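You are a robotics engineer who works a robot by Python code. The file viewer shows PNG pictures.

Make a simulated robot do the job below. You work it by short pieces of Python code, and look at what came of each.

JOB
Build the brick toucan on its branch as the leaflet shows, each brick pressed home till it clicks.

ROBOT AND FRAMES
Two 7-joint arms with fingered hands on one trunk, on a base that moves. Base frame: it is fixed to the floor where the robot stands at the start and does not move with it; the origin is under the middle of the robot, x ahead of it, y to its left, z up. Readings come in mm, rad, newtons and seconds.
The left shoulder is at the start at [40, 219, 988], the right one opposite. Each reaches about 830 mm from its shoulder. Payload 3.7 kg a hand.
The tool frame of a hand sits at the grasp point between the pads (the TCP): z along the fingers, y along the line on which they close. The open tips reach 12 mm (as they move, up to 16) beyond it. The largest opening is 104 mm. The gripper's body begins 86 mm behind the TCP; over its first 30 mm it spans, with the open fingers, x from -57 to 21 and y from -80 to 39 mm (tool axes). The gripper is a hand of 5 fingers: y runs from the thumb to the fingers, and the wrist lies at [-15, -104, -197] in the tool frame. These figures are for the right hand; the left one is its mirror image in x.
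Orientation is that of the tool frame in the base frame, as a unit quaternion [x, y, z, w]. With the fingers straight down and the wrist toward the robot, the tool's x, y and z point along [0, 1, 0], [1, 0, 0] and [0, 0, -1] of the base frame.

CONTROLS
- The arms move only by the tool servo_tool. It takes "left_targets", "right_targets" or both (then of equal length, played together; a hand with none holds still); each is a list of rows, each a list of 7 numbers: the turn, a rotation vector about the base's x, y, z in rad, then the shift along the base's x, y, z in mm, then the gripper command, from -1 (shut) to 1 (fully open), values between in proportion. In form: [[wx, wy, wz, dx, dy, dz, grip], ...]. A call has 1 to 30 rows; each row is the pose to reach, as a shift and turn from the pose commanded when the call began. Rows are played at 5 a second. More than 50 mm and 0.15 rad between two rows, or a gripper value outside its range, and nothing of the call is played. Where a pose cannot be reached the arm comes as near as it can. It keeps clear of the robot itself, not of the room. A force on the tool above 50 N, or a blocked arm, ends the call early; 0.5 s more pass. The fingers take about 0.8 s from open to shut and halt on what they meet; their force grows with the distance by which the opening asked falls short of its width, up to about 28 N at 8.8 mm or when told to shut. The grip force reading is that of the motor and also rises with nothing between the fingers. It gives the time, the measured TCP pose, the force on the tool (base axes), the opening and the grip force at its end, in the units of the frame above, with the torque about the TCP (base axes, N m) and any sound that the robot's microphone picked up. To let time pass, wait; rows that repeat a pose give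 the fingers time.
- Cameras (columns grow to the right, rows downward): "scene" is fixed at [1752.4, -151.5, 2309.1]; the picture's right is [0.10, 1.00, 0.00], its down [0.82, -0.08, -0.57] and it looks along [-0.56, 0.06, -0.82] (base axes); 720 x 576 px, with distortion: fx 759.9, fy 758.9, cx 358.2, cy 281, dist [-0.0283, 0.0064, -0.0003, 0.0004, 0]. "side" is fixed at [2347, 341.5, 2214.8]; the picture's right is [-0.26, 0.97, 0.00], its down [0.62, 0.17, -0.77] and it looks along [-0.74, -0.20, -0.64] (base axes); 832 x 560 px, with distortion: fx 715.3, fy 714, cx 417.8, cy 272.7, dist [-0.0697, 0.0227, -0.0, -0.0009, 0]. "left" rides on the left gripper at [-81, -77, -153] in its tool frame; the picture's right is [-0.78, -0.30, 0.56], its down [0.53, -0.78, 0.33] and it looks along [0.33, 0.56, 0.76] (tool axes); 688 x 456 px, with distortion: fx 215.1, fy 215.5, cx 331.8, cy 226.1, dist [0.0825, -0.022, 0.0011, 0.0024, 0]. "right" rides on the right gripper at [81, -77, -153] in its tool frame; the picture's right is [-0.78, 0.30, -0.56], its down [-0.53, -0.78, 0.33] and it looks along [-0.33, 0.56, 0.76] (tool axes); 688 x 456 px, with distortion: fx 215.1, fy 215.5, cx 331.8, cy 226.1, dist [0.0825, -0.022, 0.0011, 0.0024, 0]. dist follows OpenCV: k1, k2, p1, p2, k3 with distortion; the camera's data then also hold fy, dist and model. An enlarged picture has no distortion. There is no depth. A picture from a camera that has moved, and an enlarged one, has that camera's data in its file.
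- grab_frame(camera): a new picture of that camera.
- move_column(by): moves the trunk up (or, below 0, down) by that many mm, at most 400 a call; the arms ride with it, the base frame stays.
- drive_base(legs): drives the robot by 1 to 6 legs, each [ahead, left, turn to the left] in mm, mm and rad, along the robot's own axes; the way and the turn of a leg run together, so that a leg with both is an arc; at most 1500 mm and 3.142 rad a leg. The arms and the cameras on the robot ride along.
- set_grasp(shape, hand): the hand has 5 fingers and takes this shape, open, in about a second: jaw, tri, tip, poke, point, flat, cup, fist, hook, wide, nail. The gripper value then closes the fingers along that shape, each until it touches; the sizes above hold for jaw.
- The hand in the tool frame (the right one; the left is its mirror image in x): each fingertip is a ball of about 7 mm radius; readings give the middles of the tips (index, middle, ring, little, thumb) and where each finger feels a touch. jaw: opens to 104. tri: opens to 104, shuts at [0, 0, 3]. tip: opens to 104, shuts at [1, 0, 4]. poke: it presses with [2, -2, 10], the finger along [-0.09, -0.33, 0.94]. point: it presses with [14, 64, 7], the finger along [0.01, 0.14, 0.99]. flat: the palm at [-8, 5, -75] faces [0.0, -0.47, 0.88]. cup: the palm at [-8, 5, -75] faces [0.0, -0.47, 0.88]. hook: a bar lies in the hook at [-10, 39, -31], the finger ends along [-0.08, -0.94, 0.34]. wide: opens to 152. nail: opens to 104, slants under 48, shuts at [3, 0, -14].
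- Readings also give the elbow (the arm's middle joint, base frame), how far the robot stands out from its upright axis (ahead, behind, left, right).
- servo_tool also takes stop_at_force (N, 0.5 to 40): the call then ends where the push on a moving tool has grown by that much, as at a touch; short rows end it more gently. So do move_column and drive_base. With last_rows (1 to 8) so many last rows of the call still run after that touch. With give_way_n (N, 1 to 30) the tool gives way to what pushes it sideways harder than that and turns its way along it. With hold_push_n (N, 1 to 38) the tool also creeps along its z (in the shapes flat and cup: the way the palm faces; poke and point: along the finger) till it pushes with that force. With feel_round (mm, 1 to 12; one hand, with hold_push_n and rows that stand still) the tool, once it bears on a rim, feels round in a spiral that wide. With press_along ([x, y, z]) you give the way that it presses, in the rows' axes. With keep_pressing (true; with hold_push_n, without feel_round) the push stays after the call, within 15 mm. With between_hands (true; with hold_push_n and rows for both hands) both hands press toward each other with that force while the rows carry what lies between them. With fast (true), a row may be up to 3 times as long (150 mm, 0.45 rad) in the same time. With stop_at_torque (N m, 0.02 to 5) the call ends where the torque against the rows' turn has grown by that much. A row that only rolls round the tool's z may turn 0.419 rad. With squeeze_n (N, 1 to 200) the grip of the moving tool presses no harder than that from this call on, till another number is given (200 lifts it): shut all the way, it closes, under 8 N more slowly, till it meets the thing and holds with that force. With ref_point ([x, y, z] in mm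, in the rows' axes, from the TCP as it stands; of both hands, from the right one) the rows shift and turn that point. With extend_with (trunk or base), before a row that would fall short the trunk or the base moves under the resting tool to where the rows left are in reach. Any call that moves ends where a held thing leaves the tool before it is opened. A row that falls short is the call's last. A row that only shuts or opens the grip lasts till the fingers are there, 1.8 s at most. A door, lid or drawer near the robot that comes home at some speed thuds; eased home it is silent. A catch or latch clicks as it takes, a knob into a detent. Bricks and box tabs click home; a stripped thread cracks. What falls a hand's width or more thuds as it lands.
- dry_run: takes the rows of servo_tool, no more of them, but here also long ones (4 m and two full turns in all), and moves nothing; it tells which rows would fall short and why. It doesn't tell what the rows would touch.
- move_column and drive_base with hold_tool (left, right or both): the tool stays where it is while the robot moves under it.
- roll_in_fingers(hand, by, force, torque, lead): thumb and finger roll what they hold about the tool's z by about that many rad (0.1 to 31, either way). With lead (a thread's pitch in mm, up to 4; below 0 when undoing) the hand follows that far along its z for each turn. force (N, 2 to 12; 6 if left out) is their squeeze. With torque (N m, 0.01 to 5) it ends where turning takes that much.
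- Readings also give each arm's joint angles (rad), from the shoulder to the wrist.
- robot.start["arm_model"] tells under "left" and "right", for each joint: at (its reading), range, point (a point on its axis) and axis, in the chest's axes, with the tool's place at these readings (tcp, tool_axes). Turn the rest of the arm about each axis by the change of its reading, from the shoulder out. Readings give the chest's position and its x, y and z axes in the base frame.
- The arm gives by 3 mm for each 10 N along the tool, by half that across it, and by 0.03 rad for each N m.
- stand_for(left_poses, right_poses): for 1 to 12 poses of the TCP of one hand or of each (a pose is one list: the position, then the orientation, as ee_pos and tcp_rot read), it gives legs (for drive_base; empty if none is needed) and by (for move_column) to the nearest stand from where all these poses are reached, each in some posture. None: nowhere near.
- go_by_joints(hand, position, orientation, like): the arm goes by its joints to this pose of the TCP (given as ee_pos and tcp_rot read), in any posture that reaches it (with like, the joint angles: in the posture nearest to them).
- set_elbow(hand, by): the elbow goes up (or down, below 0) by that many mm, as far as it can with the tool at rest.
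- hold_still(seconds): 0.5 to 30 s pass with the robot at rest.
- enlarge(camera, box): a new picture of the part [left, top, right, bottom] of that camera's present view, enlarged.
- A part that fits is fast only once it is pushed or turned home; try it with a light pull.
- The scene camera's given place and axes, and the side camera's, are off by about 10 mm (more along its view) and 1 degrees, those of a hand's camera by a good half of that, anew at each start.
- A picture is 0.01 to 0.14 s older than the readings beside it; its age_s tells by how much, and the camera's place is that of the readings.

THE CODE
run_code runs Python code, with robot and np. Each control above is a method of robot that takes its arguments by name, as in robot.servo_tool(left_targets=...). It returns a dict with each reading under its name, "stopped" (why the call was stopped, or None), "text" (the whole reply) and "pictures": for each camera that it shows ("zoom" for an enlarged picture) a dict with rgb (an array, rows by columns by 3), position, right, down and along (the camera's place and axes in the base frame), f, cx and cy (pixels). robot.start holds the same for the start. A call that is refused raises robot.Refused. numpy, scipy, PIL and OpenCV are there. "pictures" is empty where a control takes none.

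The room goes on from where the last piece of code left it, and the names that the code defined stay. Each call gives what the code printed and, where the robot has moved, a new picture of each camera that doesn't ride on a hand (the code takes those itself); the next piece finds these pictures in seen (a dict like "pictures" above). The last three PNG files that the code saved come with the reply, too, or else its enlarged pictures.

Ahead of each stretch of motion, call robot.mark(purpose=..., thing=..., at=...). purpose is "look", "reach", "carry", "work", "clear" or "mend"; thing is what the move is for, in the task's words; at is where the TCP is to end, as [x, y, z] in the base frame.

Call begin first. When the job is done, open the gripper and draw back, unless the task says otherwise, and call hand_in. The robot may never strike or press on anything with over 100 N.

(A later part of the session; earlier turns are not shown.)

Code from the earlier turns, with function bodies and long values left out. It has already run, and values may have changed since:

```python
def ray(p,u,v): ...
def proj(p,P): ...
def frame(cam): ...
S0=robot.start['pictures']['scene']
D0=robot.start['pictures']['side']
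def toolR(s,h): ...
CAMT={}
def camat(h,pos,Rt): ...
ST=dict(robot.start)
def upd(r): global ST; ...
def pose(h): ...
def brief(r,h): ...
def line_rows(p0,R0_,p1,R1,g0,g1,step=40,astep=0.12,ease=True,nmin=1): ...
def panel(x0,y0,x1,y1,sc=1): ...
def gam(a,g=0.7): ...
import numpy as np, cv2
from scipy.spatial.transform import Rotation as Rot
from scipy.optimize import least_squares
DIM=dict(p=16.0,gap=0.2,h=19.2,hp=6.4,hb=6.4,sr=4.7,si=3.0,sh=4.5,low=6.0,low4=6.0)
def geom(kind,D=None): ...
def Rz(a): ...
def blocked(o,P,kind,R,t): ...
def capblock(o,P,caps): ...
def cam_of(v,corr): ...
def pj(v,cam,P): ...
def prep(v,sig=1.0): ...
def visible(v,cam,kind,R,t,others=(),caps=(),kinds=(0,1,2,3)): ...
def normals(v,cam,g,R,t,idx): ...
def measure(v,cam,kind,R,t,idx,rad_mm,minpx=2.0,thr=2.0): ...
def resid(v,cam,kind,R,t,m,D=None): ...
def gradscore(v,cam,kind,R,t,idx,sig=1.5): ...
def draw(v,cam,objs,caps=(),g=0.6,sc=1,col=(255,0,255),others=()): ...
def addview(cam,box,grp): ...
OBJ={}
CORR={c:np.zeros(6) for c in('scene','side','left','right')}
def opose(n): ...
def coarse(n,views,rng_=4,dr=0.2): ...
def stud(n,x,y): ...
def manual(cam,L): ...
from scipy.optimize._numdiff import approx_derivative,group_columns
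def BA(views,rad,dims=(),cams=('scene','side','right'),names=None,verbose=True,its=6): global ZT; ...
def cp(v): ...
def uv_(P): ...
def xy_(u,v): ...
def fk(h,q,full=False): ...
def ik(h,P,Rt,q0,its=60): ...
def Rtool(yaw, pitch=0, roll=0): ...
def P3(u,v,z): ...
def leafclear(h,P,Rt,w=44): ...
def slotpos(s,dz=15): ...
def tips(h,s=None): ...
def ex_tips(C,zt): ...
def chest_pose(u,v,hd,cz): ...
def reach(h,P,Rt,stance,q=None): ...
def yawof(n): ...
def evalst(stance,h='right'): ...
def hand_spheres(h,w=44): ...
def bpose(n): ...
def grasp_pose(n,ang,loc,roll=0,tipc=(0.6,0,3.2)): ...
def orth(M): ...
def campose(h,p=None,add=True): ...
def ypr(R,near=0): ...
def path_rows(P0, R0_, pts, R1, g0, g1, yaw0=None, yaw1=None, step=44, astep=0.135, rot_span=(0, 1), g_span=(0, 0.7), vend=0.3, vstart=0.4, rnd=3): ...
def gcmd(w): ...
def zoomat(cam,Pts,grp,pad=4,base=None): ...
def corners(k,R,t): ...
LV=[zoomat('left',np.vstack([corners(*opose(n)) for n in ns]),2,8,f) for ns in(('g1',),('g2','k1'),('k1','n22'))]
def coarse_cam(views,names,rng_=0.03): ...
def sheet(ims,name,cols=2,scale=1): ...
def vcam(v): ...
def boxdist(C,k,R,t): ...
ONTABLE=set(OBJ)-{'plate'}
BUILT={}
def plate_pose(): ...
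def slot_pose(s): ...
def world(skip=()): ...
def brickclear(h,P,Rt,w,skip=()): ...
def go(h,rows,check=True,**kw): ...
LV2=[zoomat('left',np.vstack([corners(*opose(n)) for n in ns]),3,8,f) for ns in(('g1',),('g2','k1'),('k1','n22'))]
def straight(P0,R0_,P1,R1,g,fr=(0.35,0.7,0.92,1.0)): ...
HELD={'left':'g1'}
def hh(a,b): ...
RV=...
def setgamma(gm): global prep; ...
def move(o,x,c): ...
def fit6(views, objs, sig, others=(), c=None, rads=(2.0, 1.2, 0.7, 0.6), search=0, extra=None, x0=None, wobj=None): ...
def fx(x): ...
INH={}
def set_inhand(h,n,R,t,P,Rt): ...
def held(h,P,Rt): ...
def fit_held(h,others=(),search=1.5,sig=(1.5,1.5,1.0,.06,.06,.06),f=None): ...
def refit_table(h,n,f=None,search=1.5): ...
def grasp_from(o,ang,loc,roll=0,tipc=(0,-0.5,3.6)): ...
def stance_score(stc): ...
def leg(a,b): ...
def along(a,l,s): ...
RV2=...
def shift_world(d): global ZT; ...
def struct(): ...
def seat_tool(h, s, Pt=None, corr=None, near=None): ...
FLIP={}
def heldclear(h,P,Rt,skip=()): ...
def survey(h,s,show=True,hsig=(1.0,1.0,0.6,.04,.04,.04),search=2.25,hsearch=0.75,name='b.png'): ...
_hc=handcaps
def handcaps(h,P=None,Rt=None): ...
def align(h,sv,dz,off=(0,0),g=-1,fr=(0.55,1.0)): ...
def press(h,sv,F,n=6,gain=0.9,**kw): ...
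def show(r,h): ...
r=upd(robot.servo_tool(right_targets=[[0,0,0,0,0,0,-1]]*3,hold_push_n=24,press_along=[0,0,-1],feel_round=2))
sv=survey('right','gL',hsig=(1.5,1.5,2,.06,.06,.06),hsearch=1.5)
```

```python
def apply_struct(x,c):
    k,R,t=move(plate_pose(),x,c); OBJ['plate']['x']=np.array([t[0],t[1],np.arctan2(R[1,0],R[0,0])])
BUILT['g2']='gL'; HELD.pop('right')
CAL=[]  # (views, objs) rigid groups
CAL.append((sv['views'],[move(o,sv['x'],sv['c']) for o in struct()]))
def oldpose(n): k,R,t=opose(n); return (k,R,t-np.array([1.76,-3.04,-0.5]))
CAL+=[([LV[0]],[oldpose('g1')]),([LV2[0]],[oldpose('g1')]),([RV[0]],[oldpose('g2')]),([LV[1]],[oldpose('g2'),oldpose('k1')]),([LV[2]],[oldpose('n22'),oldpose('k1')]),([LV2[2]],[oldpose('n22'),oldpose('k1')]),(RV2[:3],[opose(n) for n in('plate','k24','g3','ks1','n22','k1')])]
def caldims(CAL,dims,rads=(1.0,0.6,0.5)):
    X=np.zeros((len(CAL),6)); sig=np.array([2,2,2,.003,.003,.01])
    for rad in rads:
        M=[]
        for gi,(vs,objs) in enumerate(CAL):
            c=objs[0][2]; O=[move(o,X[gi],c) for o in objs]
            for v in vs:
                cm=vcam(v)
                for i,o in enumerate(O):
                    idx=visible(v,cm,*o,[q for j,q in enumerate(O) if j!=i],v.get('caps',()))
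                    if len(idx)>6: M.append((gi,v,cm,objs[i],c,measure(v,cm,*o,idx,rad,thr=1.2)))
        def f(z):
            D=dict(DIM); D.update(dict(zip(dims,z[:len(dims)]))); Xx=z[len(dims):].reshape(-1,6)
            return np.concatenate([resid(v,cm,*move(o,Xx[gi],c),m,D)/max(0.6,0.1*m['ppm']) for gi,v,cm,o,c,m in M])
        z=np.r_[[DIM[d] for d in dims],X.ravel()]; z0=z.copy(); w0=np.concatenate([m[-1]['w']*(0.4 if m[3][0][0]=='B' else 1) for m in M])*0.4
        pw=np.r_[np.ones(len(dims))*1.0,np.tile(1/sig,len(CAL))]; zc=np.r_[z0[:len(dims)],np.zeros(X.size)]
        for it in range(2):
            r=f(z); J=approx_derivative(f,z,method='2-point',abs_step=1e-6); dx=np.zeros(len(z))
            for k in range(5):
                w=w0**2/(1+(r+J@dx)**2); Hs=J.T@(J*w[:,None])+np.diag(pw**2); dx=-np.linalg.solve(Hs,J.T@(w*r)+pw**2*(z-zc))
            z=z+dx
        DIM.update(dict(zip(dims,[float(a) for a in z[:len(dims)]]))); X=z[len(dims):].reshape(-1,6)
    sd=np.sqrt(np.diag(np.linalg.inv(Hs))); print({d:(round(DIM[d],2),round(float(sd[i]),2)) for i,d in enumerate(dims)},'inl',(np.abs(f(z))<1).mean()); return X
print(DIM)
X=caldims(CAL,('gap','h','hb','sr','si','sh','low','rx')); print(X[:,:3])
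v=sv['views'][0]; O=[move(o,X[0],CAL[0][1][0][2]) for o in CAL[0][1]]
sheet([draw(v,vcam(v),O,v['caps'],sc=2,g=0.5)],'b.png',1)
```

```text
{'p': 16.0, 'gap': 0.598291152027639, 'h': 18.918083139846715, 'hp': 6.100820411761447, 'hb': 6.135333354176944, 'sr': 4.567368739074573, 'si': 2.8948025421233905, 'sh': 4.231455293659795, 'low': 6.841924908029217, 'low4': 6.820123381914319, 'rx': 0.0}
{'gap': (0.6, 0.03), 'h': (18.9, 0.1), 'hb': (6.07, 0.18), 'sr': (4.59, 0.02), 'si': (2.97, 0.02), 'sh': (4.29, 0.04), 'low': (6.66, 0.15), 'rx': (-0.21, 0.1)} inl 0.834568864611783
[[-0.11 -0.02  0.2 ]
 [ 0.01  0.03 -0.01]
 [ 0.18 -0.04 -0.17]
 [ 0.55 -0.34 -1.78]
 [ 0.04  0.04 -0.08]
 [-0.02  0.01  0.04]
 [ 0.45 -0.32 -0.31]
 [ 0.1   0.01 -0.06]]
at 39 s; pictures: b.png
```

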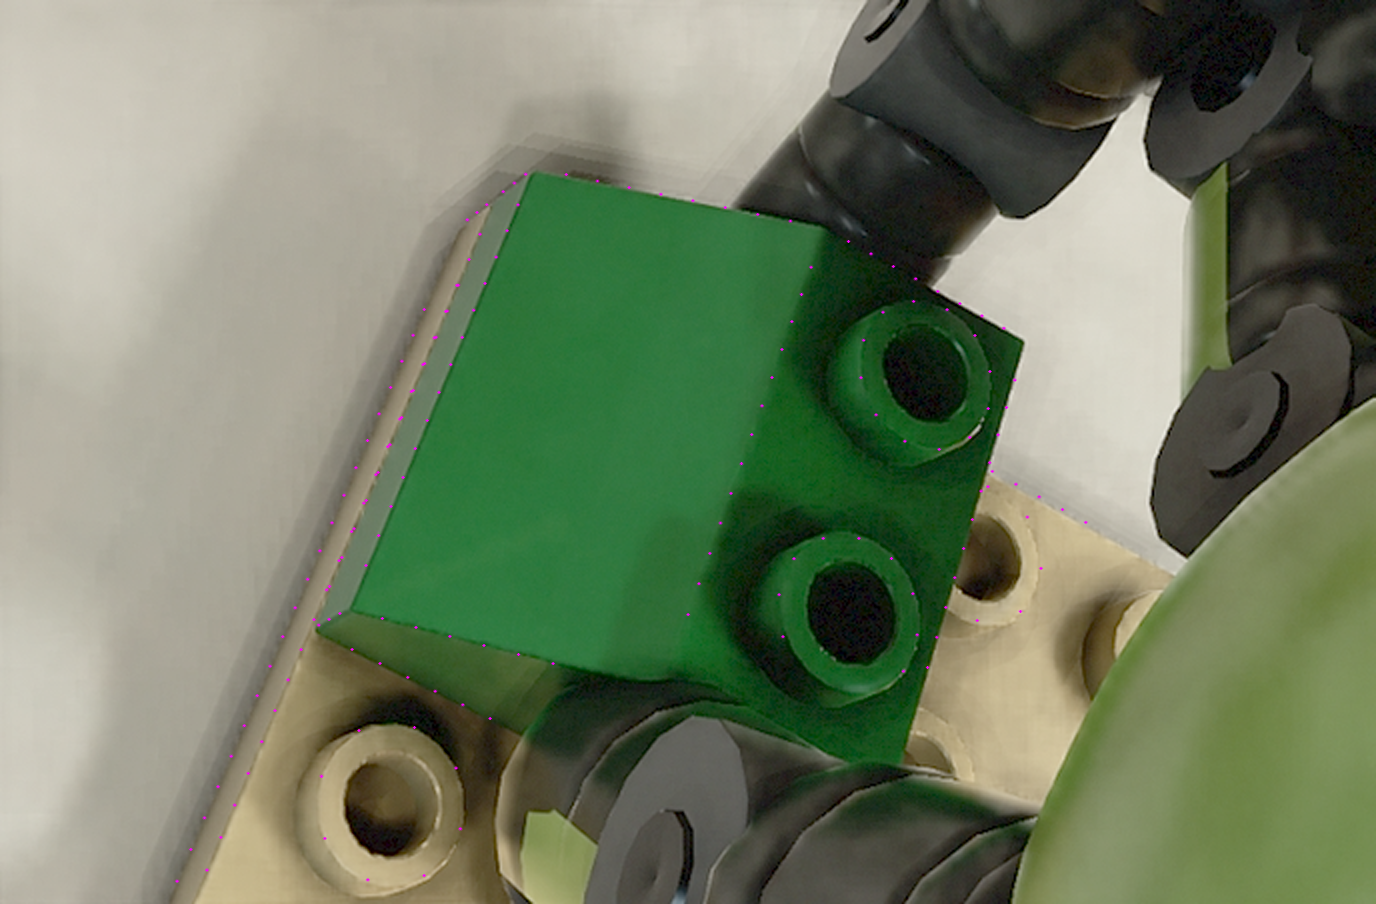

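```python
apply_struct(sv['x'],sv['c'])
YAW={'left':83.,'right':112.}
def dense(P0,R0_,ps,k=3):
    out=[]; prev=(P0,R0_)
    for P,R in ps:
        w=Rot.from_matrix(R@prev[1].T).as_rotvec()
        for s in (np.arange(k)+1)/k: out.append((prev[0]+(P-prev[0])*s,Rot.from_rotvec(w*s).as_matrix()@prev[1]))
        prev=(P,R)
    return out
def plan(h,P0,R0_,P1,R1,yaw1,g0,g1,w,carry=False,skip0=(),skip1=(),lift=45,drop=45,side0=(0,0),side1=(0,0),need=10,mid=None,d0=22,d1=22,vend=0.3):
    y0=ypr(R0_,YAW[h])[0]
    for ex in range(0,200,10):
        z=max(P0[2]+lift,P1[2]+drop)
        a=np.r_[P0[:2]+side0,max(P0[2]+lift,min(z,P0[2]+lift+ex*1.5))+ex*0.5]; b=np.r_[P1[:2]+side1,max(P1[2]+drop,min(z,P1[2]+drop+ex*1.5))+ex*0.5]
        pts=[a]+([np.array(m,float) for m in mid] if mid else [])+[b,P1]; L=np.linalg.norm(np.diff(np.array([P0]+pts),axis=0),axis=1).sum()*0.9
        rows,ps=path_rows(P0,R0_,pts,R1,g0,g1,yaw0=y0,yaw1=yaw1,rot_span=(min(d0/L,0.3),1-min(d1/L,0.3)),g_span=(min(d0/L,0.3),0.7),astep=0.142,vend=vend)
        D=dense(P0,R0_,ps); cl=[];bad=False
        for P,R in D:
            n0=np.linalg.norm((P-P0)[:2])<7; n1=np.linalg.norm((P-P1)[:2])<7
            c=brickclear(h,P,R,w,(skip0 if n0 else ())+(skip1 if n1 else ()))
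            if carry: c=min(c,heldclear(h,P,R))
            cl.append(c)
            if not(n0 or n1) and c<min(need,0.5*min(np.linalg.norm((P-P0)[:2]),np.linalg.norm((P-P1)[:2]))): bad=True
        if not bad: break
    lc=min(leafclear(h,P,R,w) for P,R in D); oh='left' if h=='right' else 'right'; po=pose(oh)
    hc=min(hh(*(((P,R),po) if h=='left' else (po,(P,R)))) for P,R in ps)
    print('plan rows',len(rows),'extra',ex,'clear',[int(round(c)) for c in cl[2::3]],'leaf',round(lc),'other hand',round(hc))
    if lc<10 or hc<25 or bad: raise RuntimeError('too close')
    return rows,ps
def run_rows(h,rows,**kw):
    if len(rows)<=30: return go(h,rows,**kw)
    raise RuntimeError('too many rows')
def gwidth(n,ang):
    g=geom(OBJ[n]['kind']); return 2*(g['a'] if ang%180==0 else g['b'])
def to_grasp(h,n,ang,loc,yaw1,label,roll=0,margin=6,release=None,dry=False,**kw):
    P0,R0_=campose(h); w=gwidth(n,ang)+2*margin
    Pg,Rg=grasp_from(opose(n),ang,loc,roll); g1=gcmd(w); g0=gcmd(release) if release else gcmd(ST[h+'_width']+1.5)
    print(n,'yaw',round(ypr(Rg,yaw1)[0],1),'finger room',round(brickclear(h,Pg,Rg,w,(n,)),1))
    rows,ps=plan(h,P0,R0_,Pg,Rg,yaw1,g0,g1,max(w,release or 0),skip0=(LAST[h],),skip1=(n,),**kw)
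    if dry: print(robot.dry_run(**{h+'_targets':rows})['text'].split('\n')[0]); return
    r=robot.dry_run(**{h+'_targets':rows})
    if 'every row is in reach' not in r['text']: raise RuntimeError(r['text'])
    robot.mark(purpose='reach',thing=label,at=[float(x) for x in Pg])
    if release: rows=[[0,0,0,0,0,0,float(g0)]]+rows
    r=run_rows(h,rows,check=False); YAW[h]=ypr(Rg,yaw1)[0]; print(r[h+'_joint angles'])
    v,o,Pc,Rc=refit_table(h,n); Pg,Rg=grasp_from(o,ang,loc,roll)
    print('grasp error in tool axes',Rc.T@(Pc-Pg),ypr(Rc,yaw1)-ypr(Rg,yaw1))
    return dict(v=v,o=o,P=Pc,R=Rc,Pg=Pg,Rg=Rg,n=n,g=g1,err=Rc.T@(Pc-Pg))
LAST={'right':'g2','left':None}
G=to_grasp('right','n24',90,(0,0,13.5),194,'brown 2x4 brick',release=46)
sheet([draw(G['v'],vcam(G['v']),[G['o']],G['v']['caps'])],'b.png',1)
```

```text
n24 yaw 194.1 finger room 21.6
plan rows 13 extra 0 clear [26, 19, 22, 27, 38, 43, 37, 32, 27, 24, 28, 23, 21] leaf 25 other hand 238
t 42.5 stop: None | pos [717.3, -159.5, 754.1] F [0.3, 0.0, -0.8] T [-0.01, 0.0, 0.03] w 44.4 ff 0.1 {}
[1.124, 0.674, -1.143, 2.023, 1.478, -1.215, -0.274]
n24 on table [2.29, 3.57, 0.47, 0.0, 0.03, 0.11] {'n': 236, 'inl': 0.8, 'sd': [0.15, 0.1, 0.23, 0.11, 0.11, 0.15]}
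grasp error in tool axes [2.98 2.22 1.97] [-0.38  0.31 -0.1 ]
at 42 s; pictures: scene, side, b.png
```

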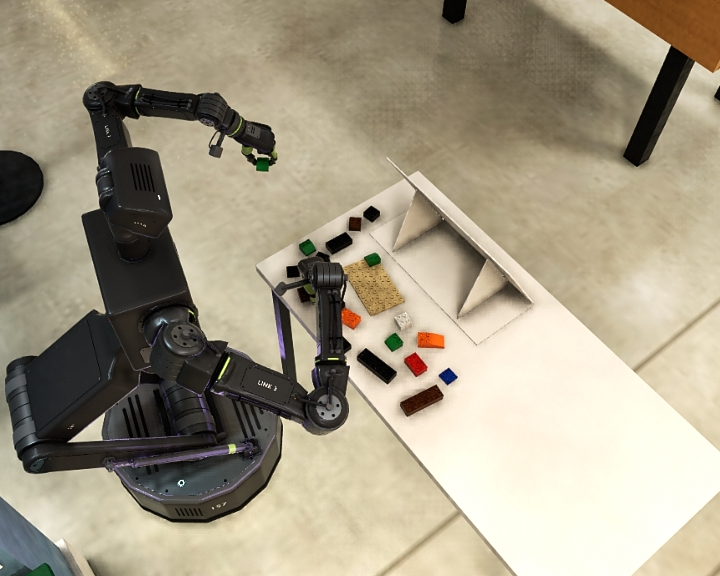

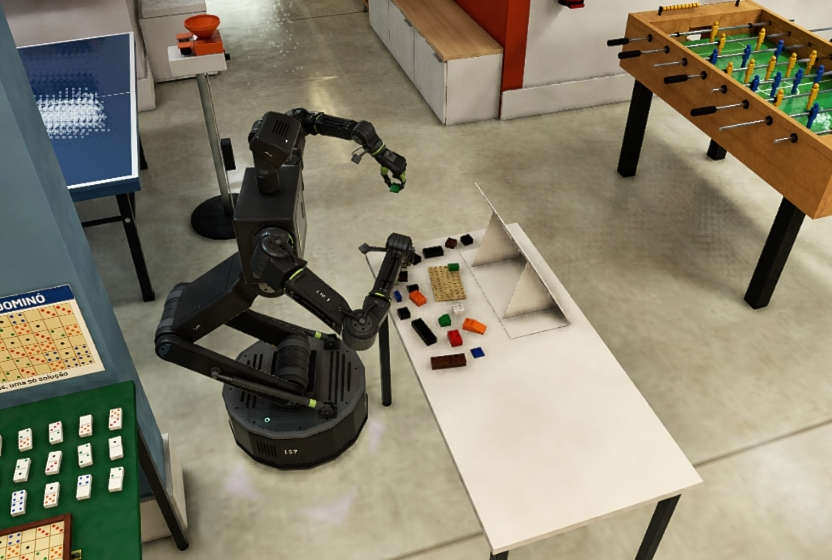

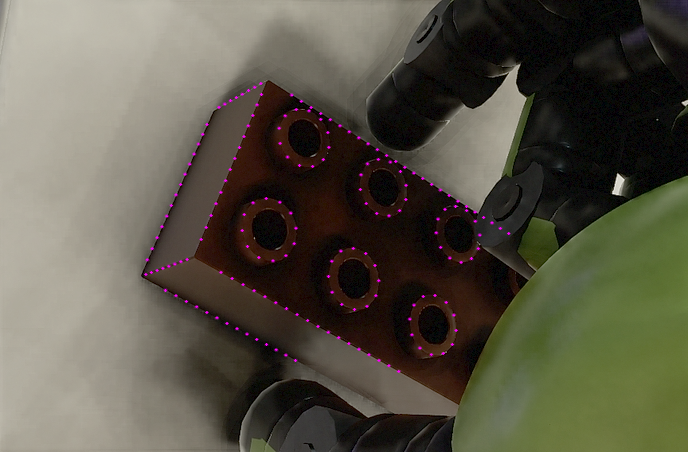

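```python
f=frame('right'); caps=G['v']['caps']; g=G['v']['grp']
extra=[zoomat('right',np.vstack([corners(*opose(n)) for n in ns]),g,4,f) for ns in(('kp','g3'),('ks1','g3','k24'))]
for v in extra: v['caps']=caps
x,info=fit6([G['v']]+extra,[opose(n) for n in('n24','kp','g3','ks1','k24')],(3,3,2,.005,.005,.01),search=4.5); print(fx(x),info)
HE=[]  # hand-eye samples: camera pose as given, and the true camera pose in the map
def he_add(v,x,c):
    given=cam_of(v,np.zeros(6)); pos,R=vcam(v); dR=Rot.from_rotvec(x[3:]).as_matrix()
    HE.append((given,(c+dR.T@(pos-c-x[:3]),R@dR),np.array(c)))
he_add(G['v'],x,opose('n24')[2])
W=[opose(n) for n in('k24','g3','ks1','n22','k1','n24','kp')]
x,info=fit6(RV2,W,(3,3,2,.005,.005,.01),[opose('plate')]); print(fx(x),info); he_add(RV2[0],x,W[0][2])
def he_solve(use,verbose=True):
    def f(z):
        out=[]
        for (gp,gR),(tp,tR),c in use:
            p=gp+gR.T@z[:3]; R=Rot.from_rotvec(z[3:6]).as_matrix()@gR
            out+=[(p+R.T@tR@(c-tp)-(c+z[6:9]))/0.8, Rot.from_matrix(R.T@tR).as_rotvec()/0.004]
        c_,A=CAMT['right']; dy=(A.T@(z[:3]-CORR0[:3])+np.cross(-A.T@(z[3:6]-CORR0[3:]),np.array([0,0,16])-c_))
        out+=[(z[:6]-CORR0)/np.array([2,2,2,.003,.003,.003]),[(dy[1]-1.4)/0.6],z[6:9]/np.array([4,4,1.0])]
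        return np.concatenate(out)
    r=least_squares(f,np.r_[CORR['right'],0,0,0]); 
    if verbose: print(fx(r.x[:6]),'shift',r.x[6:],'tool-axes change',CAMT['right'][1].T@(r.x[:3]-CORR['right'][:3]),r.fun.round(1))
    return r.x
CORR0=CORR['right'].copy(); z=he_solve(HE)
```

```text
[2.49, 3.52, 0.73, 0.06, -0.09, -0.04] {'n': 693, 'inl': 0.78, 'sd': [0.15, 0.06, 0.22, 0.09, 0.06, 0.03]}
[0.16, 0.03, 0.17, 0.05, 0.06, -0.04] {'n': 1816, 'inl': 0.86, 'sd': [0.06, 0.03, 0.08, 0.04, 0.06, 0.01]}
[-1.91, -3.49, 3.06, -0.19, 0.26, 0.09] shift [0.18 2.65 0.21] tool-axes change [-0.23  1.7   0.26] [ 0.6  0.9  0.4  0.3 -0.1 -0.3 -0.6 -0.8 -0.2  0.4  0.3 -0.3  0.3 -0.6  0.6 -0.1 -0.3 -0.2  0.7  0.   0.7  0.2]
at 42 s; pictures: 188_zoom.png, 189_zoom.png
```

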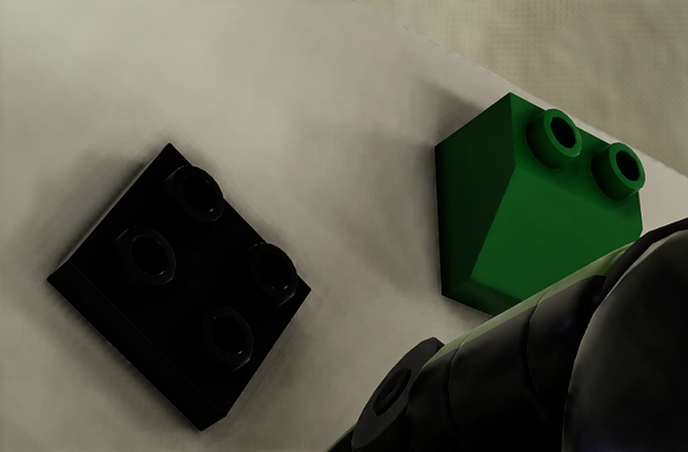

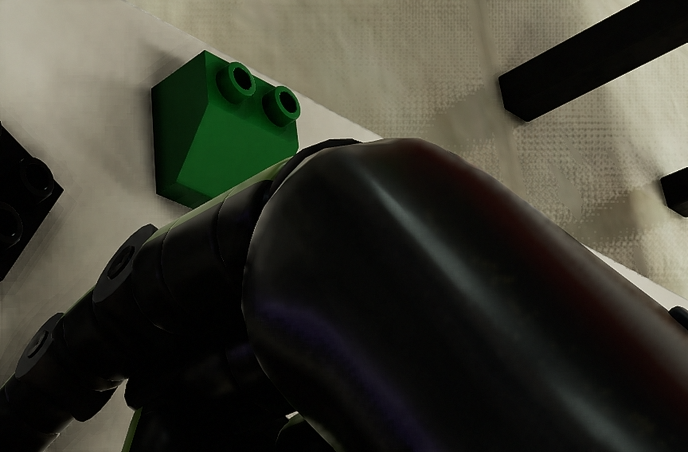

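```python
def he_apply(z):
    CORR['right']=z[:6].copy(); shift_world(z[6:9])
    for i,(gv,(tp,tR),c) in enumerate(HE): HE[i]=(gv,(tp+z[6:9],tR),c+z[6:9])
he_apply(z)
def close_on(h,n,ang,loc,roll=0,w=None,squeeze=None,dz=0):
    v,o,Pc,Rc=refit_table(h,n); Pg,Rg=grasp_from(o,ang,loc,roll); Pg=Pg+[0,0,dz]; print('to go (tool axes)',Rc.T@(Pg-Pc))
    g=GOPEN[h]; far=np.linalg.norm(Pg-Pc)>6
    rows=straight(Pc,Rc,Pg,Rg,g,fr=(0.65,1.0) if far else (1.0,)); rows+=[rows[-1],rows[-1][:6]+[-1]]
    r=go(h,rows,check=False,**({'squeeze_n':squeeze} if squeeze else {})); Pc,Rc=campose(h)
    print('grasp error (tool axes)',Rc.T@(Pc-Pg),r[h+'_fingertips'][0],r[h+'_fingertips'][4],r.get(h+'_touch'))
    set_inhand(h,n,o[1],o[2],Pc,Rc); HELD[h]=n; ONTABLE.discard(n); LAST[h]=n
    vh,oh=fit_held(h,sig=(1.5,1.5,0.5,.03,.03,.05),others=world()); return vh,oh
def to_slot(h,s,yaw1,label,hover=9,off=(0,0),**kw):
    P0,R0_=campose(h); best=None
    k=INH[h][0]; syms=[0] if k[0]=='s' else ([0,90,180,270] if k[1]==k[2] else [0,180])
    for fl in syms:
        FLIP[s]=fl; Ps,Rs=seat_tool(h,s); e=abs(ypr(Rs,yaw1)[0]-yaw1)
        if best is None or e<best[0]: best=(e,fl)
    FLIP[s]=best[1]; assert best[0]<20,best
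    Ps,Rs=seat_tool(h,s); Ph=Ps+plate_pose()[1]@np.array([off[0],off[1],hover]); w=ST[h+'_width']+4
    print('seat tool',Ps,ypr(Rs,yaw1),'finger room at seat',round(brickclear(h,Ps,Rs,w),1))
    rows,ps=plan(h,P0,R0_,Ph,Rs,yaw1,-1,-1,w,carry=True,**kw)
    r=robot.dry_run(**{h+'_targets':rows})
    if 'every row is in reach' not in r['text']: raise RuntimeError(r['text'])
    robot.mark(purpose='carry',thing=label,at=[float(x) for x in Ps])
    r=run_rows(h,rows,check=False); YAW[h]=ypr(Rs,yaw1)[0]; print(r[h+'_joint angles'])
GOPEN={'right':G['g']}
vh,oh=close_on('right','n24',90,(0,0,13.5))
to_slot('right','n24',112,'brown 2x4 brick (step 2)',hover=11)
sv=survey('right','n24')
```

```text
n24 on table [0.42, 0.72, 0.27, 0.01, 0.03, 0.06] {'n': 243, 'inl': 0.8, 'sd': [0.14, 0.09, 0.22, 0.11, 0.11, 0.14]}
to go (tool axes) [-3.18 -0.54 -2.  ]
t 44.6 stop: None | pos [715.5, -156.7, 757.8] F [0.7, -0.1, -0.4] T [0.01, -0.01, 0.01] w 23.8 ff 27.7 {}
grasp error (tool axes) [ 0.09  0.68 -0.73] [-0.2, 18.9, 3.3] [-0.6, -20.2, 2.8] [[-0.1, 15.7, 3.4], None, None, None, [-0.5, -16.4, 2.8]]
held [-0.73, 0.27, 0.68, 0.47, 0.33, -0.51] {'n': 225, 'inl': 0.76, 'sd': [0.16, 0.09, 0.26, 0.25, 0.28, 0.16]} in tool [-0.79 -0.42 17.15]
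seat tool [699.58   0.84 763.29] [112.26   0.4    0.91] finger room at seat 2.2
plan rows 13 extra 0 clear [24, 23, 23, 26, 29, 32, 37, 45, 46, 38, 25, 17, 7] leaf 91 other hand 267
t 47.6 stop: None | pos [699.8, 1.3, 774.1] F [0.0, 0.4, -0.7] T [-0.01, -0.01, -0.01] w 24.2 ff 27.9 {}
[1.257, 0.496, -1.216, 1.773, 0.773, -1.504, 1.07]
held [-0.04, -0.07, 0.14, -0.24, -0.13, 0.05] {'n': 230, 'inl': 0.83, 'sd': [0.08, 0.17, 0.26, 0.25, 0.24, 0.14]} in tool [-0.74 -0.56 17.01]
struct [0.14, -2.81, 0.37, 0.06, 0.15, 0.98] {'n': 1156, 'inl': 0.86, 'sd': [0.03, 0.04, 0.1, 0.09, 0.1, 0.04]} 
 brick off seat (plate XYZ) [ 1.33  3.37 10.19] turn [-0.47 -0.31 -0.79]
at 48 s; pictures: scene, side, b.png
```

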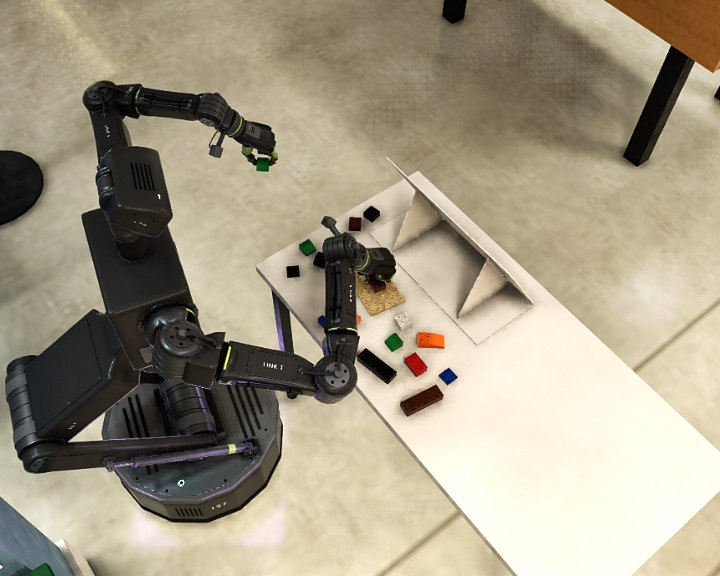

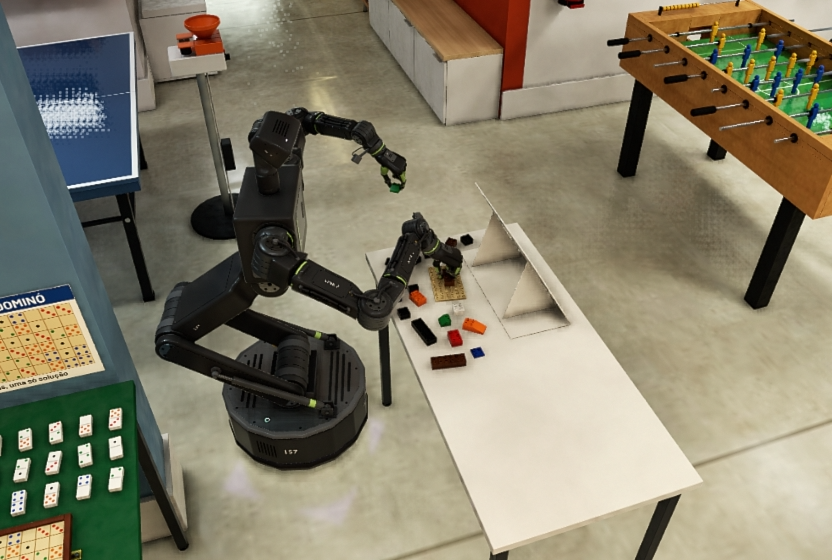

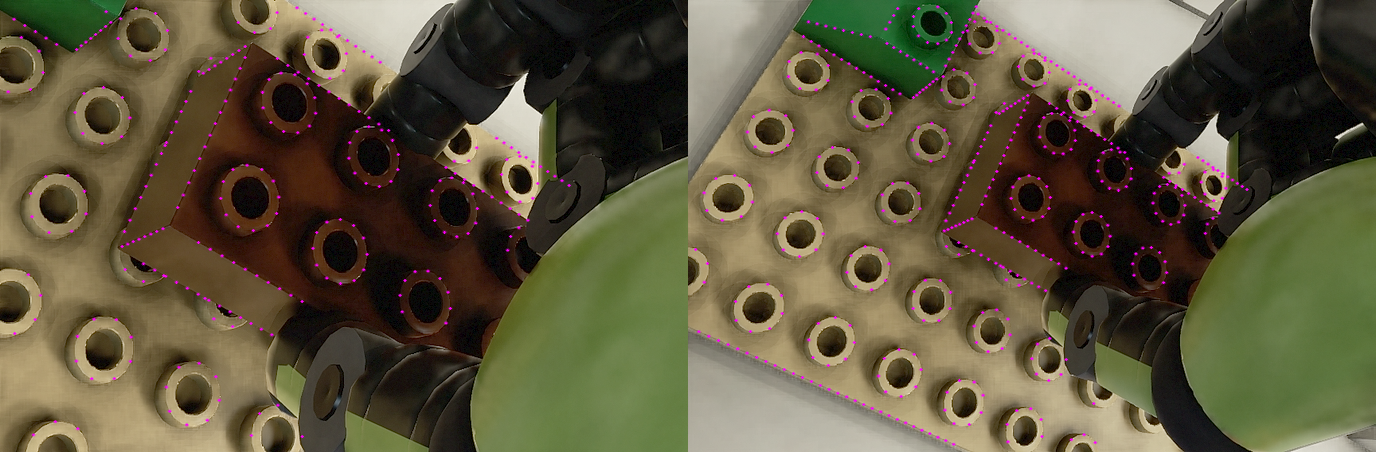

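```python
apply_struct(sv['x'],sv['c'])
r=go('right',align('right',sv,6.2),check=False)
sv=survey('right','n24',search=0.75)
```

```text
t 48.3 stop: None | pos [700.8, -1.8, 769.7] F [-0.2, 0.4, -0.6] T [0.01, 0.01, 0.03] w 24.2 ff 27.7 {}
held [-0.11, -0.14, 0.08, -0.02, 0.14, 0.02] {'n': 227, 'inl': 0.84, 'sd': [0.08, 0.18, 0.27, 0.26, 0.26, 0.15]} in tool [-0.55 -0.64 16.94]
struct [0.22, -0.52, 0.04, -0.03, 0.12, -0.11] {'n': 1193, 'inl': 0.79, 'sd': [0.03, 0.05, 0.1, 0.09, 0.1, 0.04]} 
 brick off seat (plate XYZ) [-0.38 -0.47  6.43] turn [ 0.28 -0.06 -0.25]
at 48 s; pictures: scene, side, b.png
```

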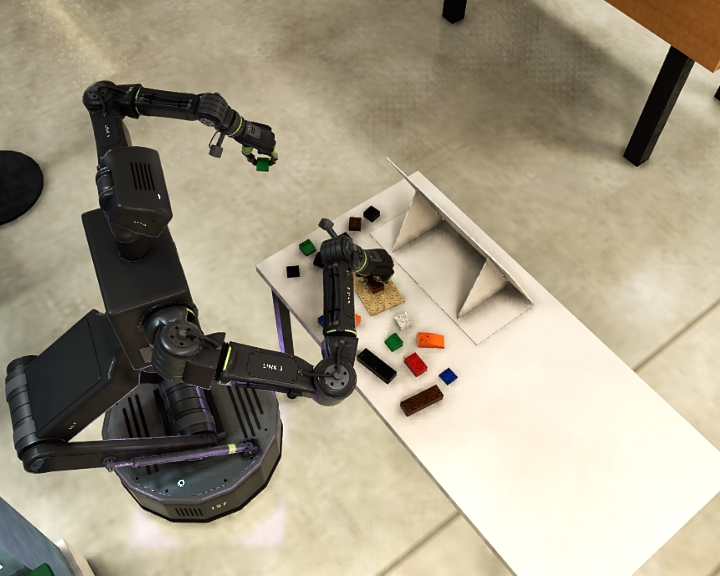

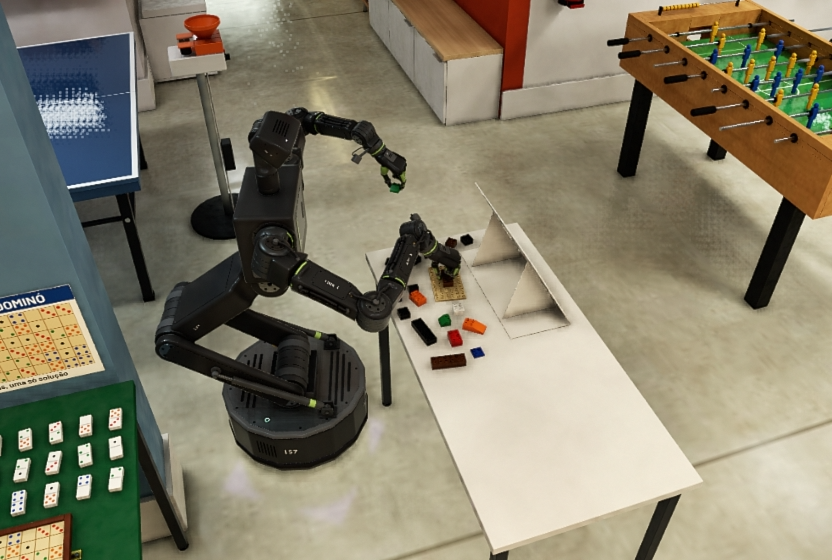

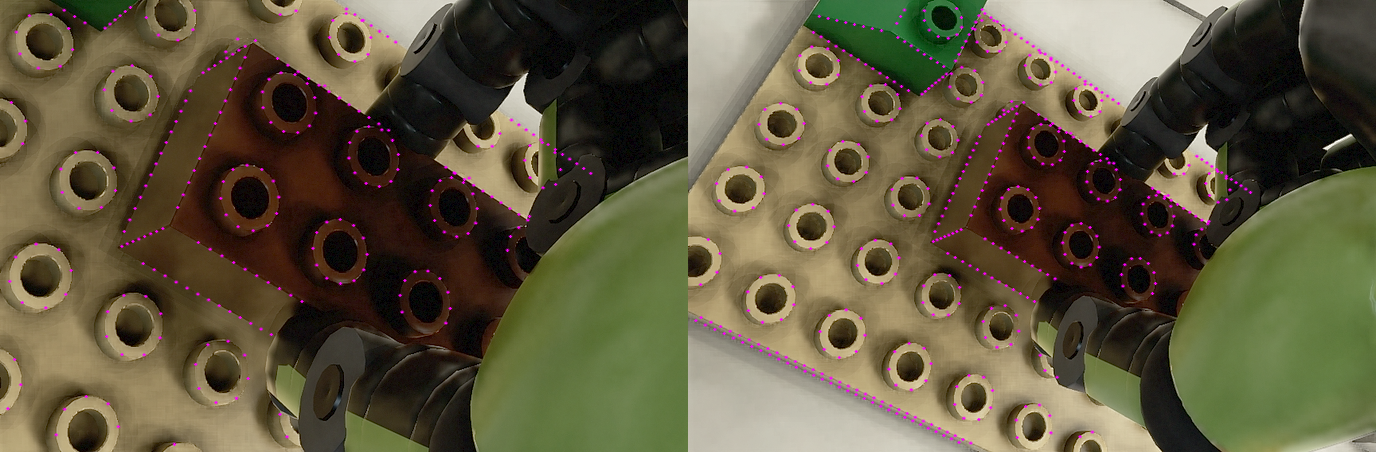

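```python
def feel(h,F=26,rad=2,label=None,at=None):
    if label: robot.mark(purpose='work',thing=label+': press home',at=[float(x) for x in at])
    t0=ST['clock']; r=upd(robot.servo_tool(**{h+'_targets':[[0,0,0,0,0,0,-1]]*3},hold_push_n=F,press_along=[0,0,-1],feel_round=rad)); show(r,h); print('took',round(r['clock']-t0,1)); return r
r=feel('right',28,2,'brown 2x4 brick (step 2)',sv['Ps'])
sv=survey('right','n24',hsig=(1.5,1.5,2,.06,.06,.06),hsearch=1.5)
```

```text
t 65.4 stop: None | pos [701.0, -4.6, 765.4] F [1.2, -0.3, 6.6] T [-0.04, -0.01, -0.03] w 24.1 ff 28.5 {}
['the right tool went since the first touch: [0.3, -2.0, -0.3]'] [0.09, 0.04, 3.92] [-0.2, 18.9, 3.3] [0.3, -19.7, 2.5]
took 17.1
held [0.14, 0.05, 0.72, -0.31, -0.28, 0.17] {'n': 223, 'inl': 0.76, 'sd': [0.1, 0.23, 0.33, 0.27, 0.3, 0.16]} in tool [-0.72 -0.76 16.21]
struct [0.93, -2.72, 0.45, 0.01, 0.17, -0.01] {'n': 1184, 'inl': 0.79, 'sd': [0.03, 0.05, 0.11, 0.09, 0.11, 0.04]} 
 brick off seat (plate XYZ) [-0.05 -0.14  3.42] turn [ 0.23 -0.14  0.02]
at 65 s; pictures: scene, side, b.png
```

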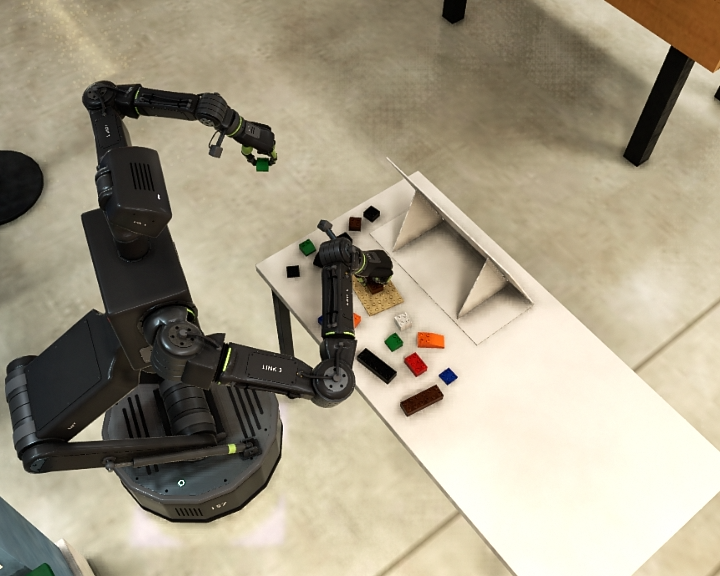

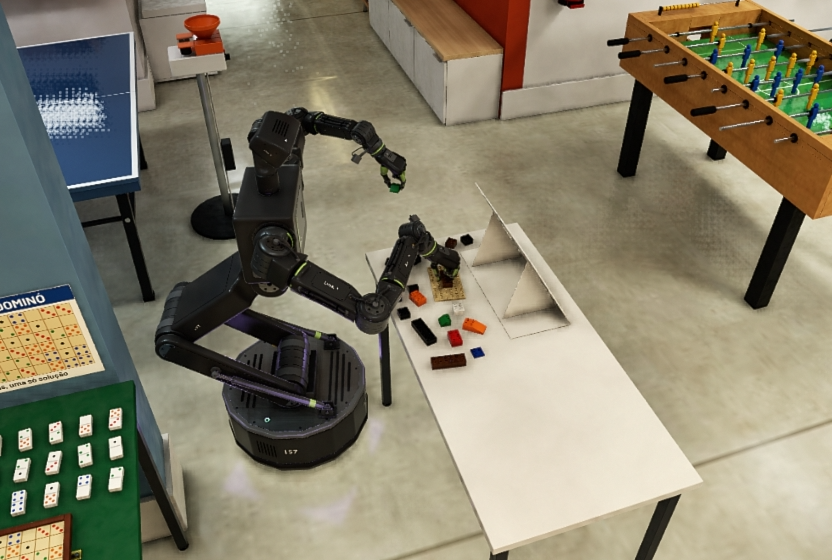

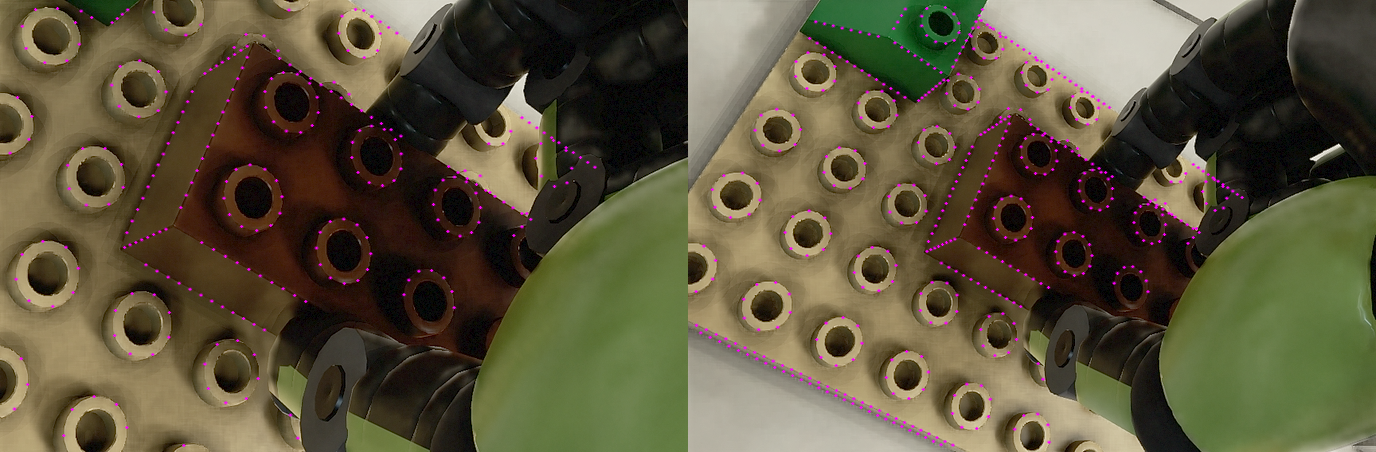

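```python
apply_struct(sv['x'],sv['c'])
def push(h,F,n=5,d=(0,0),label=None,at=None):
    if label: robot.mark(purpose='work',thing=label+': press home',at=[float(x) for x in at])
    t0=ST['clock']; r=upd(robot.servo_tool(**{h+'_targets':[[0,0,0,float(d[0]),float(d[1]),0,-1]]*n},hold_push_n=F,press_along=[0,0,-1])); show(r,h); print('took',round(r['clock']-t0,1)); return r
r=push('right',24)
sv=survey('right','n24',hsig=(1.5,1.5,2,.06,.06,.06),hsearch=1.5)
```

```text
t 66.6 stop: None | pos [699.8, -4.3, 760.9] F [4.9, -4.1, 22.6] T [-0.19, -0.04, -0.04] w 24.1 ff 27.9 {}
[] [2.92, -1.89, 16.22] [-0.2, 18.9, 3.3] [0.2, -21.0, 1.3]
took 1.2
held [0.26, -0.14, 0.98, 0.11, -1.03, 0.04] {'n': 228, 'inl': 0.82, 'sd': [0.08, 0.2, 0.3, 0.26, 0.26, 0.16]} in tool [-1.17 -1.06 15.2 ]
struct [-0.57, -0.22, 1.39, -0.02, 0.11, -0.06] {'n': 1183, 'inl': 0.79, 'sd': [0.03, 0.05, 0.11, 0.09, 0.11, 0.04]} 
 brick off seat (plate XYZ) [ 0.01 -0.07  0.63] turn [ 0.4  -0.89  0.03]
at 67 s; pictures: scene, side, b.png
```

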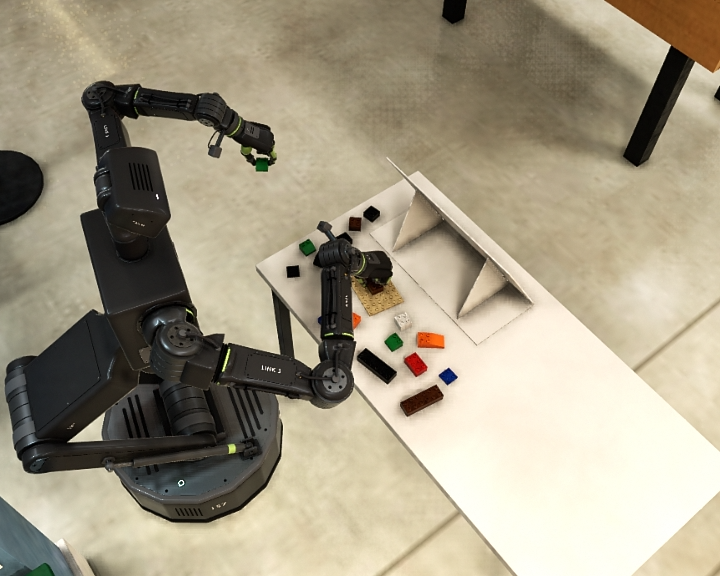

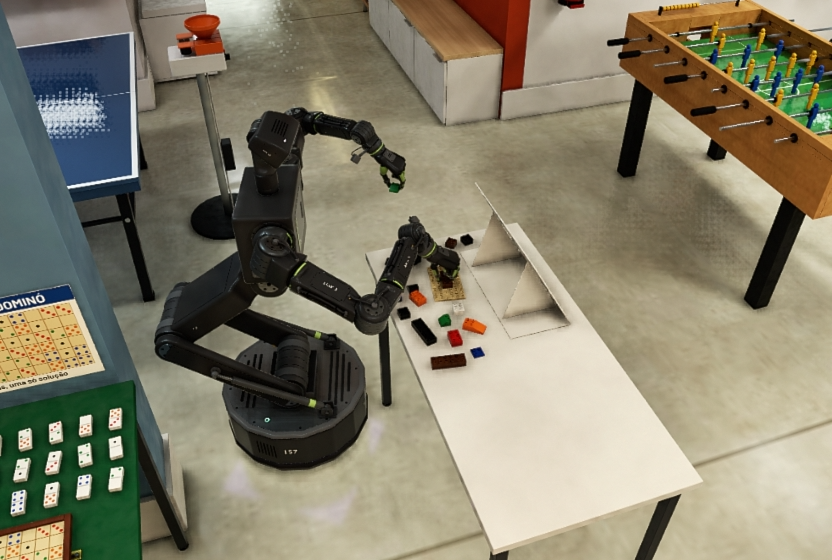

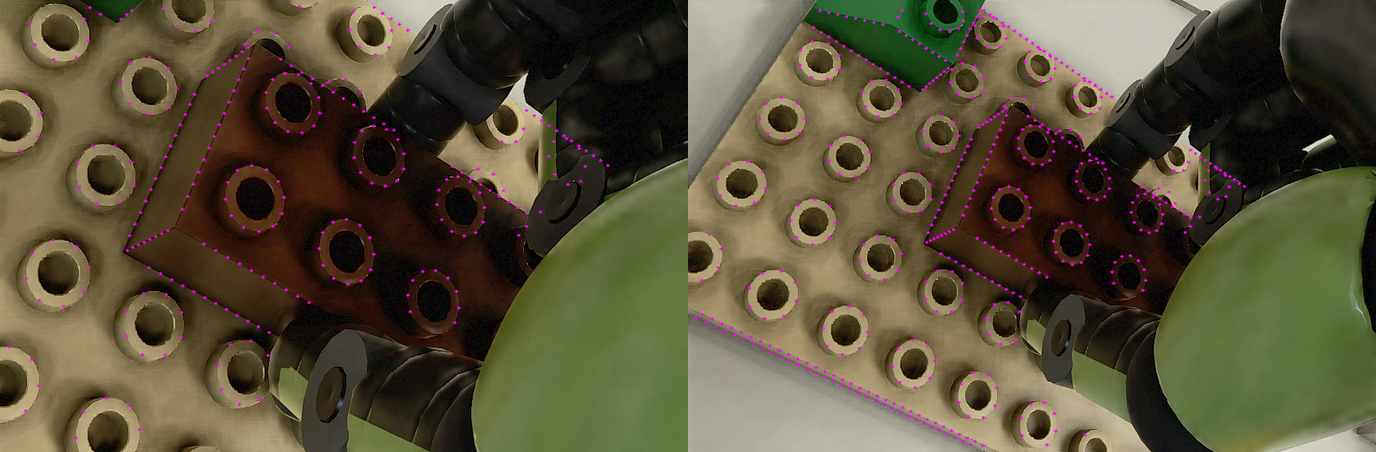

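```python
r=push('right',31,5)
sv=survey('right','n24',hsig=(1.5,1.5,2,.06,.06,.06),hsearch=0.75,search=0.75)
```

```text
t 67.8 stop: None | pos [699.6, -4.2, 760.7] F [5.7, -4.6, 31.2] T [-0.38, -0.16, -0.06] w 24.1 ff 27.5 {}
[] [4.54, -3.85, 29.07] [-0.2, 18.9, 3.3] [0.2, -21.0, 1.3]
took 1.2
held [0.13, -0.07, 0.18, 0.01, -0.16, 0.05] {'n': 225, 'inl': 0.83, 'sd': [0.08, 0.21, 0.31, 0.27, 0.26, 0.16]} in tool [-1.3  -1.19 15.01]
struct [-0.42, 0.57, -0.3, -0.04, 0.17, -0.1] {'n': 1173, 'inl': 0.79, 'sd': [0.03, 0.05, 0.11, 0.09, 0.11, 0.04]} 
 brick off seat (plate XYZ) [ 0.01 -0.11  0.6 ] turn [ 0.18 -0.87  0.07]
at 68 s; pictures: scene, side, b.png
```

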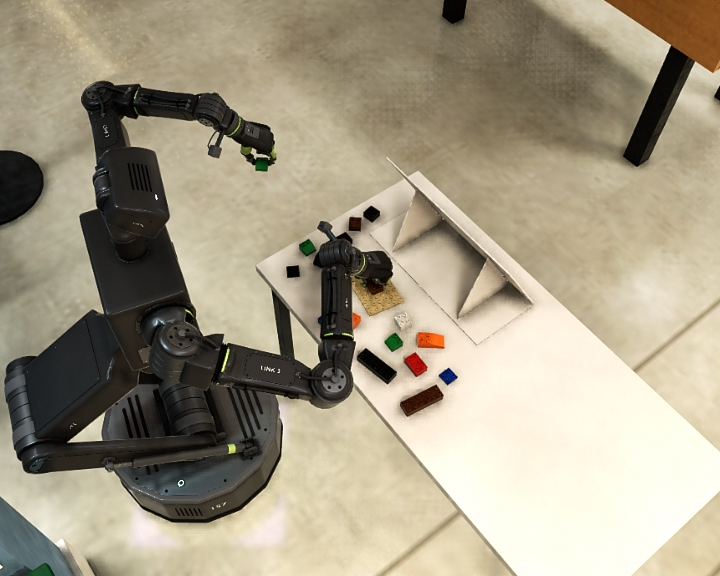

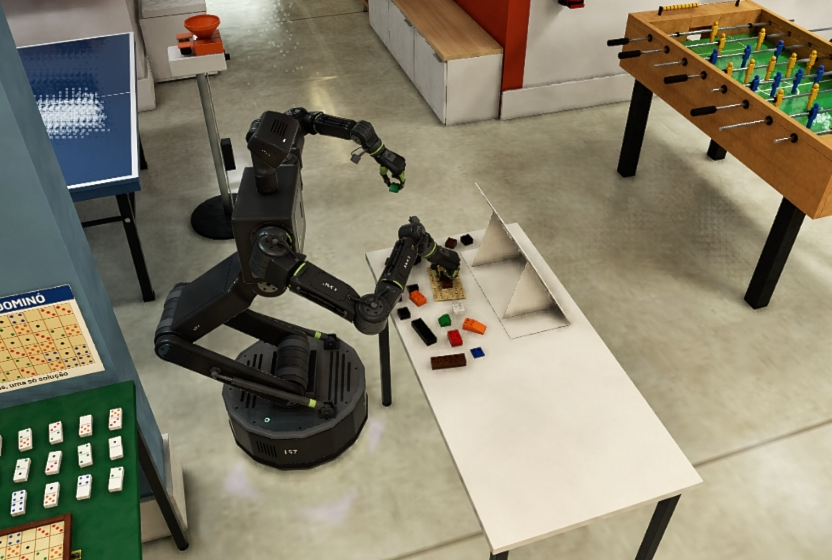

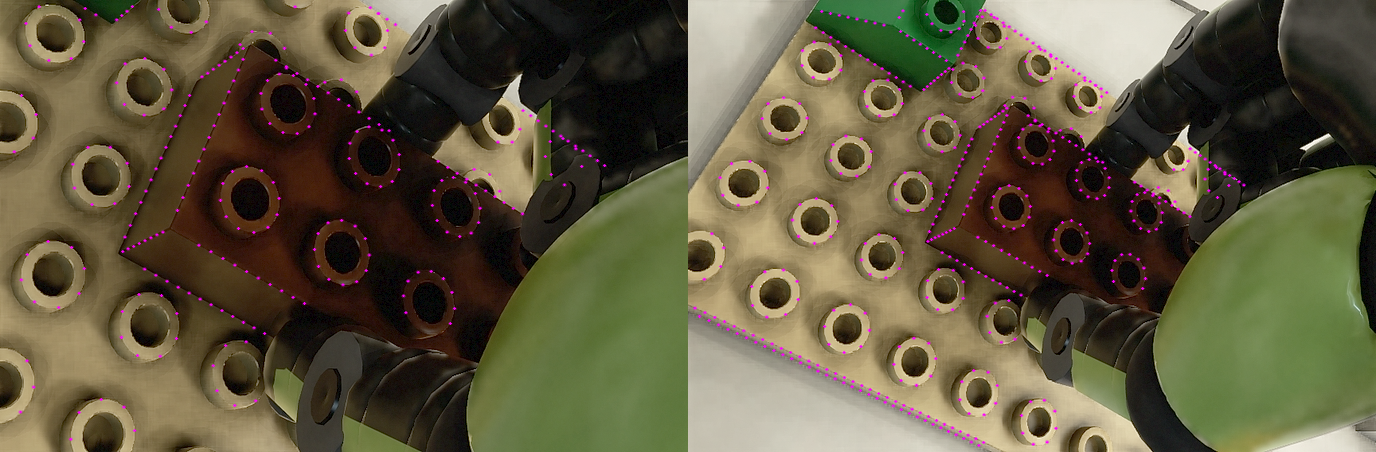

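```python
print(ST['right_touch'],ST['right_fingertips'])
fs=frame('scene'); fd=frame('side'); rr=robot.grab_frame(camera='right'); print(rr['text'])
def fixed_views(P,half=(90,60)):
    out=[]
    for cam,base,sz in(('scene',S0,(60,48)),('side',D0,(69,46))):
        c=proj(cp(dict(cam=cam,p=base,grp=0)),P)[0]; out.append(addview(cam,[c[0]-sz[0]/2,c[1]-sz[1]/2,c[0]+sz[0]/2,c[1]+sz[1]/2],0))
    return out
FV=fixed_views(slot_pose('n24')[1]+[0,0,10]); caps=handcaps('right')
ob=(OBJ['n24']['kind'],*slot_pose('n24'))
for v in FV:
    v['caps']=caps; x,info=fit6([v],struct(),(3,3,0.3,.002,.002,.02),[ob],c=ob[2],search=3); o2=move(ob,x,ob[2])
    x2,i2=fit6([v],[o2],(0.05,0.05,2,.03,.03,.002),[move(o,x,ob[2]) for o in struct()]); print(v['cam'],fx(x),info,'\n  brick',fx(x2),i2)
    v['O']=[move(o,x,ob[2]) for o in struct()]+[o2]
sheet([gam(np.asarray(v['p']['rgb']),0.6) for v in FV]+[draw(v,vcam(v),v['O'],caps) for v in FV],'b.png')
```

```text
[[-0.1, 15.4, 2.6], None, None, None, [0.9, -18.6, 5.2]] [[-0.2, 18.9, 3.3], [-7.4, -1.2, -59.7], [-24.6, -3.5, -66.1], [-36.2, -4.3, -71.8], [0.2, -21.0, 1.3]]
taken
scene [-0.39, 0.51, -0.09, 0.0, 0.04, -0.14] {'n': 475, 'inl': 0.83, 'sd': [0.19, 0.05, 0.29, 0.09, 0.09, 0.06]} 
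  brick [-0.0, -0.0, 0.54, 0.67, -0.8, -0.01] {'n': 121, 'inl': 0.74, 'sd': [0.05, 0.05, 0.42, 0.23, 0.46, 0.1]}
side [-0.09, 0.64, 0.05, 0.01, -0.02, -0.08] {'n': 728, 'inl': 0.79, 'sd': [0.33, 0.08, 0.29, 0.06, 0.05, 0.05]} 
  brick [-0.0, 0.0, 0.42, 0.56, -0.86, 0.01] {'n': 247, 'inl': 0.57, 'sd': [0.05, 0.05, 0.15, 0.22, 0.27, 0.1]}
at 68 s; pictures: b.png
```

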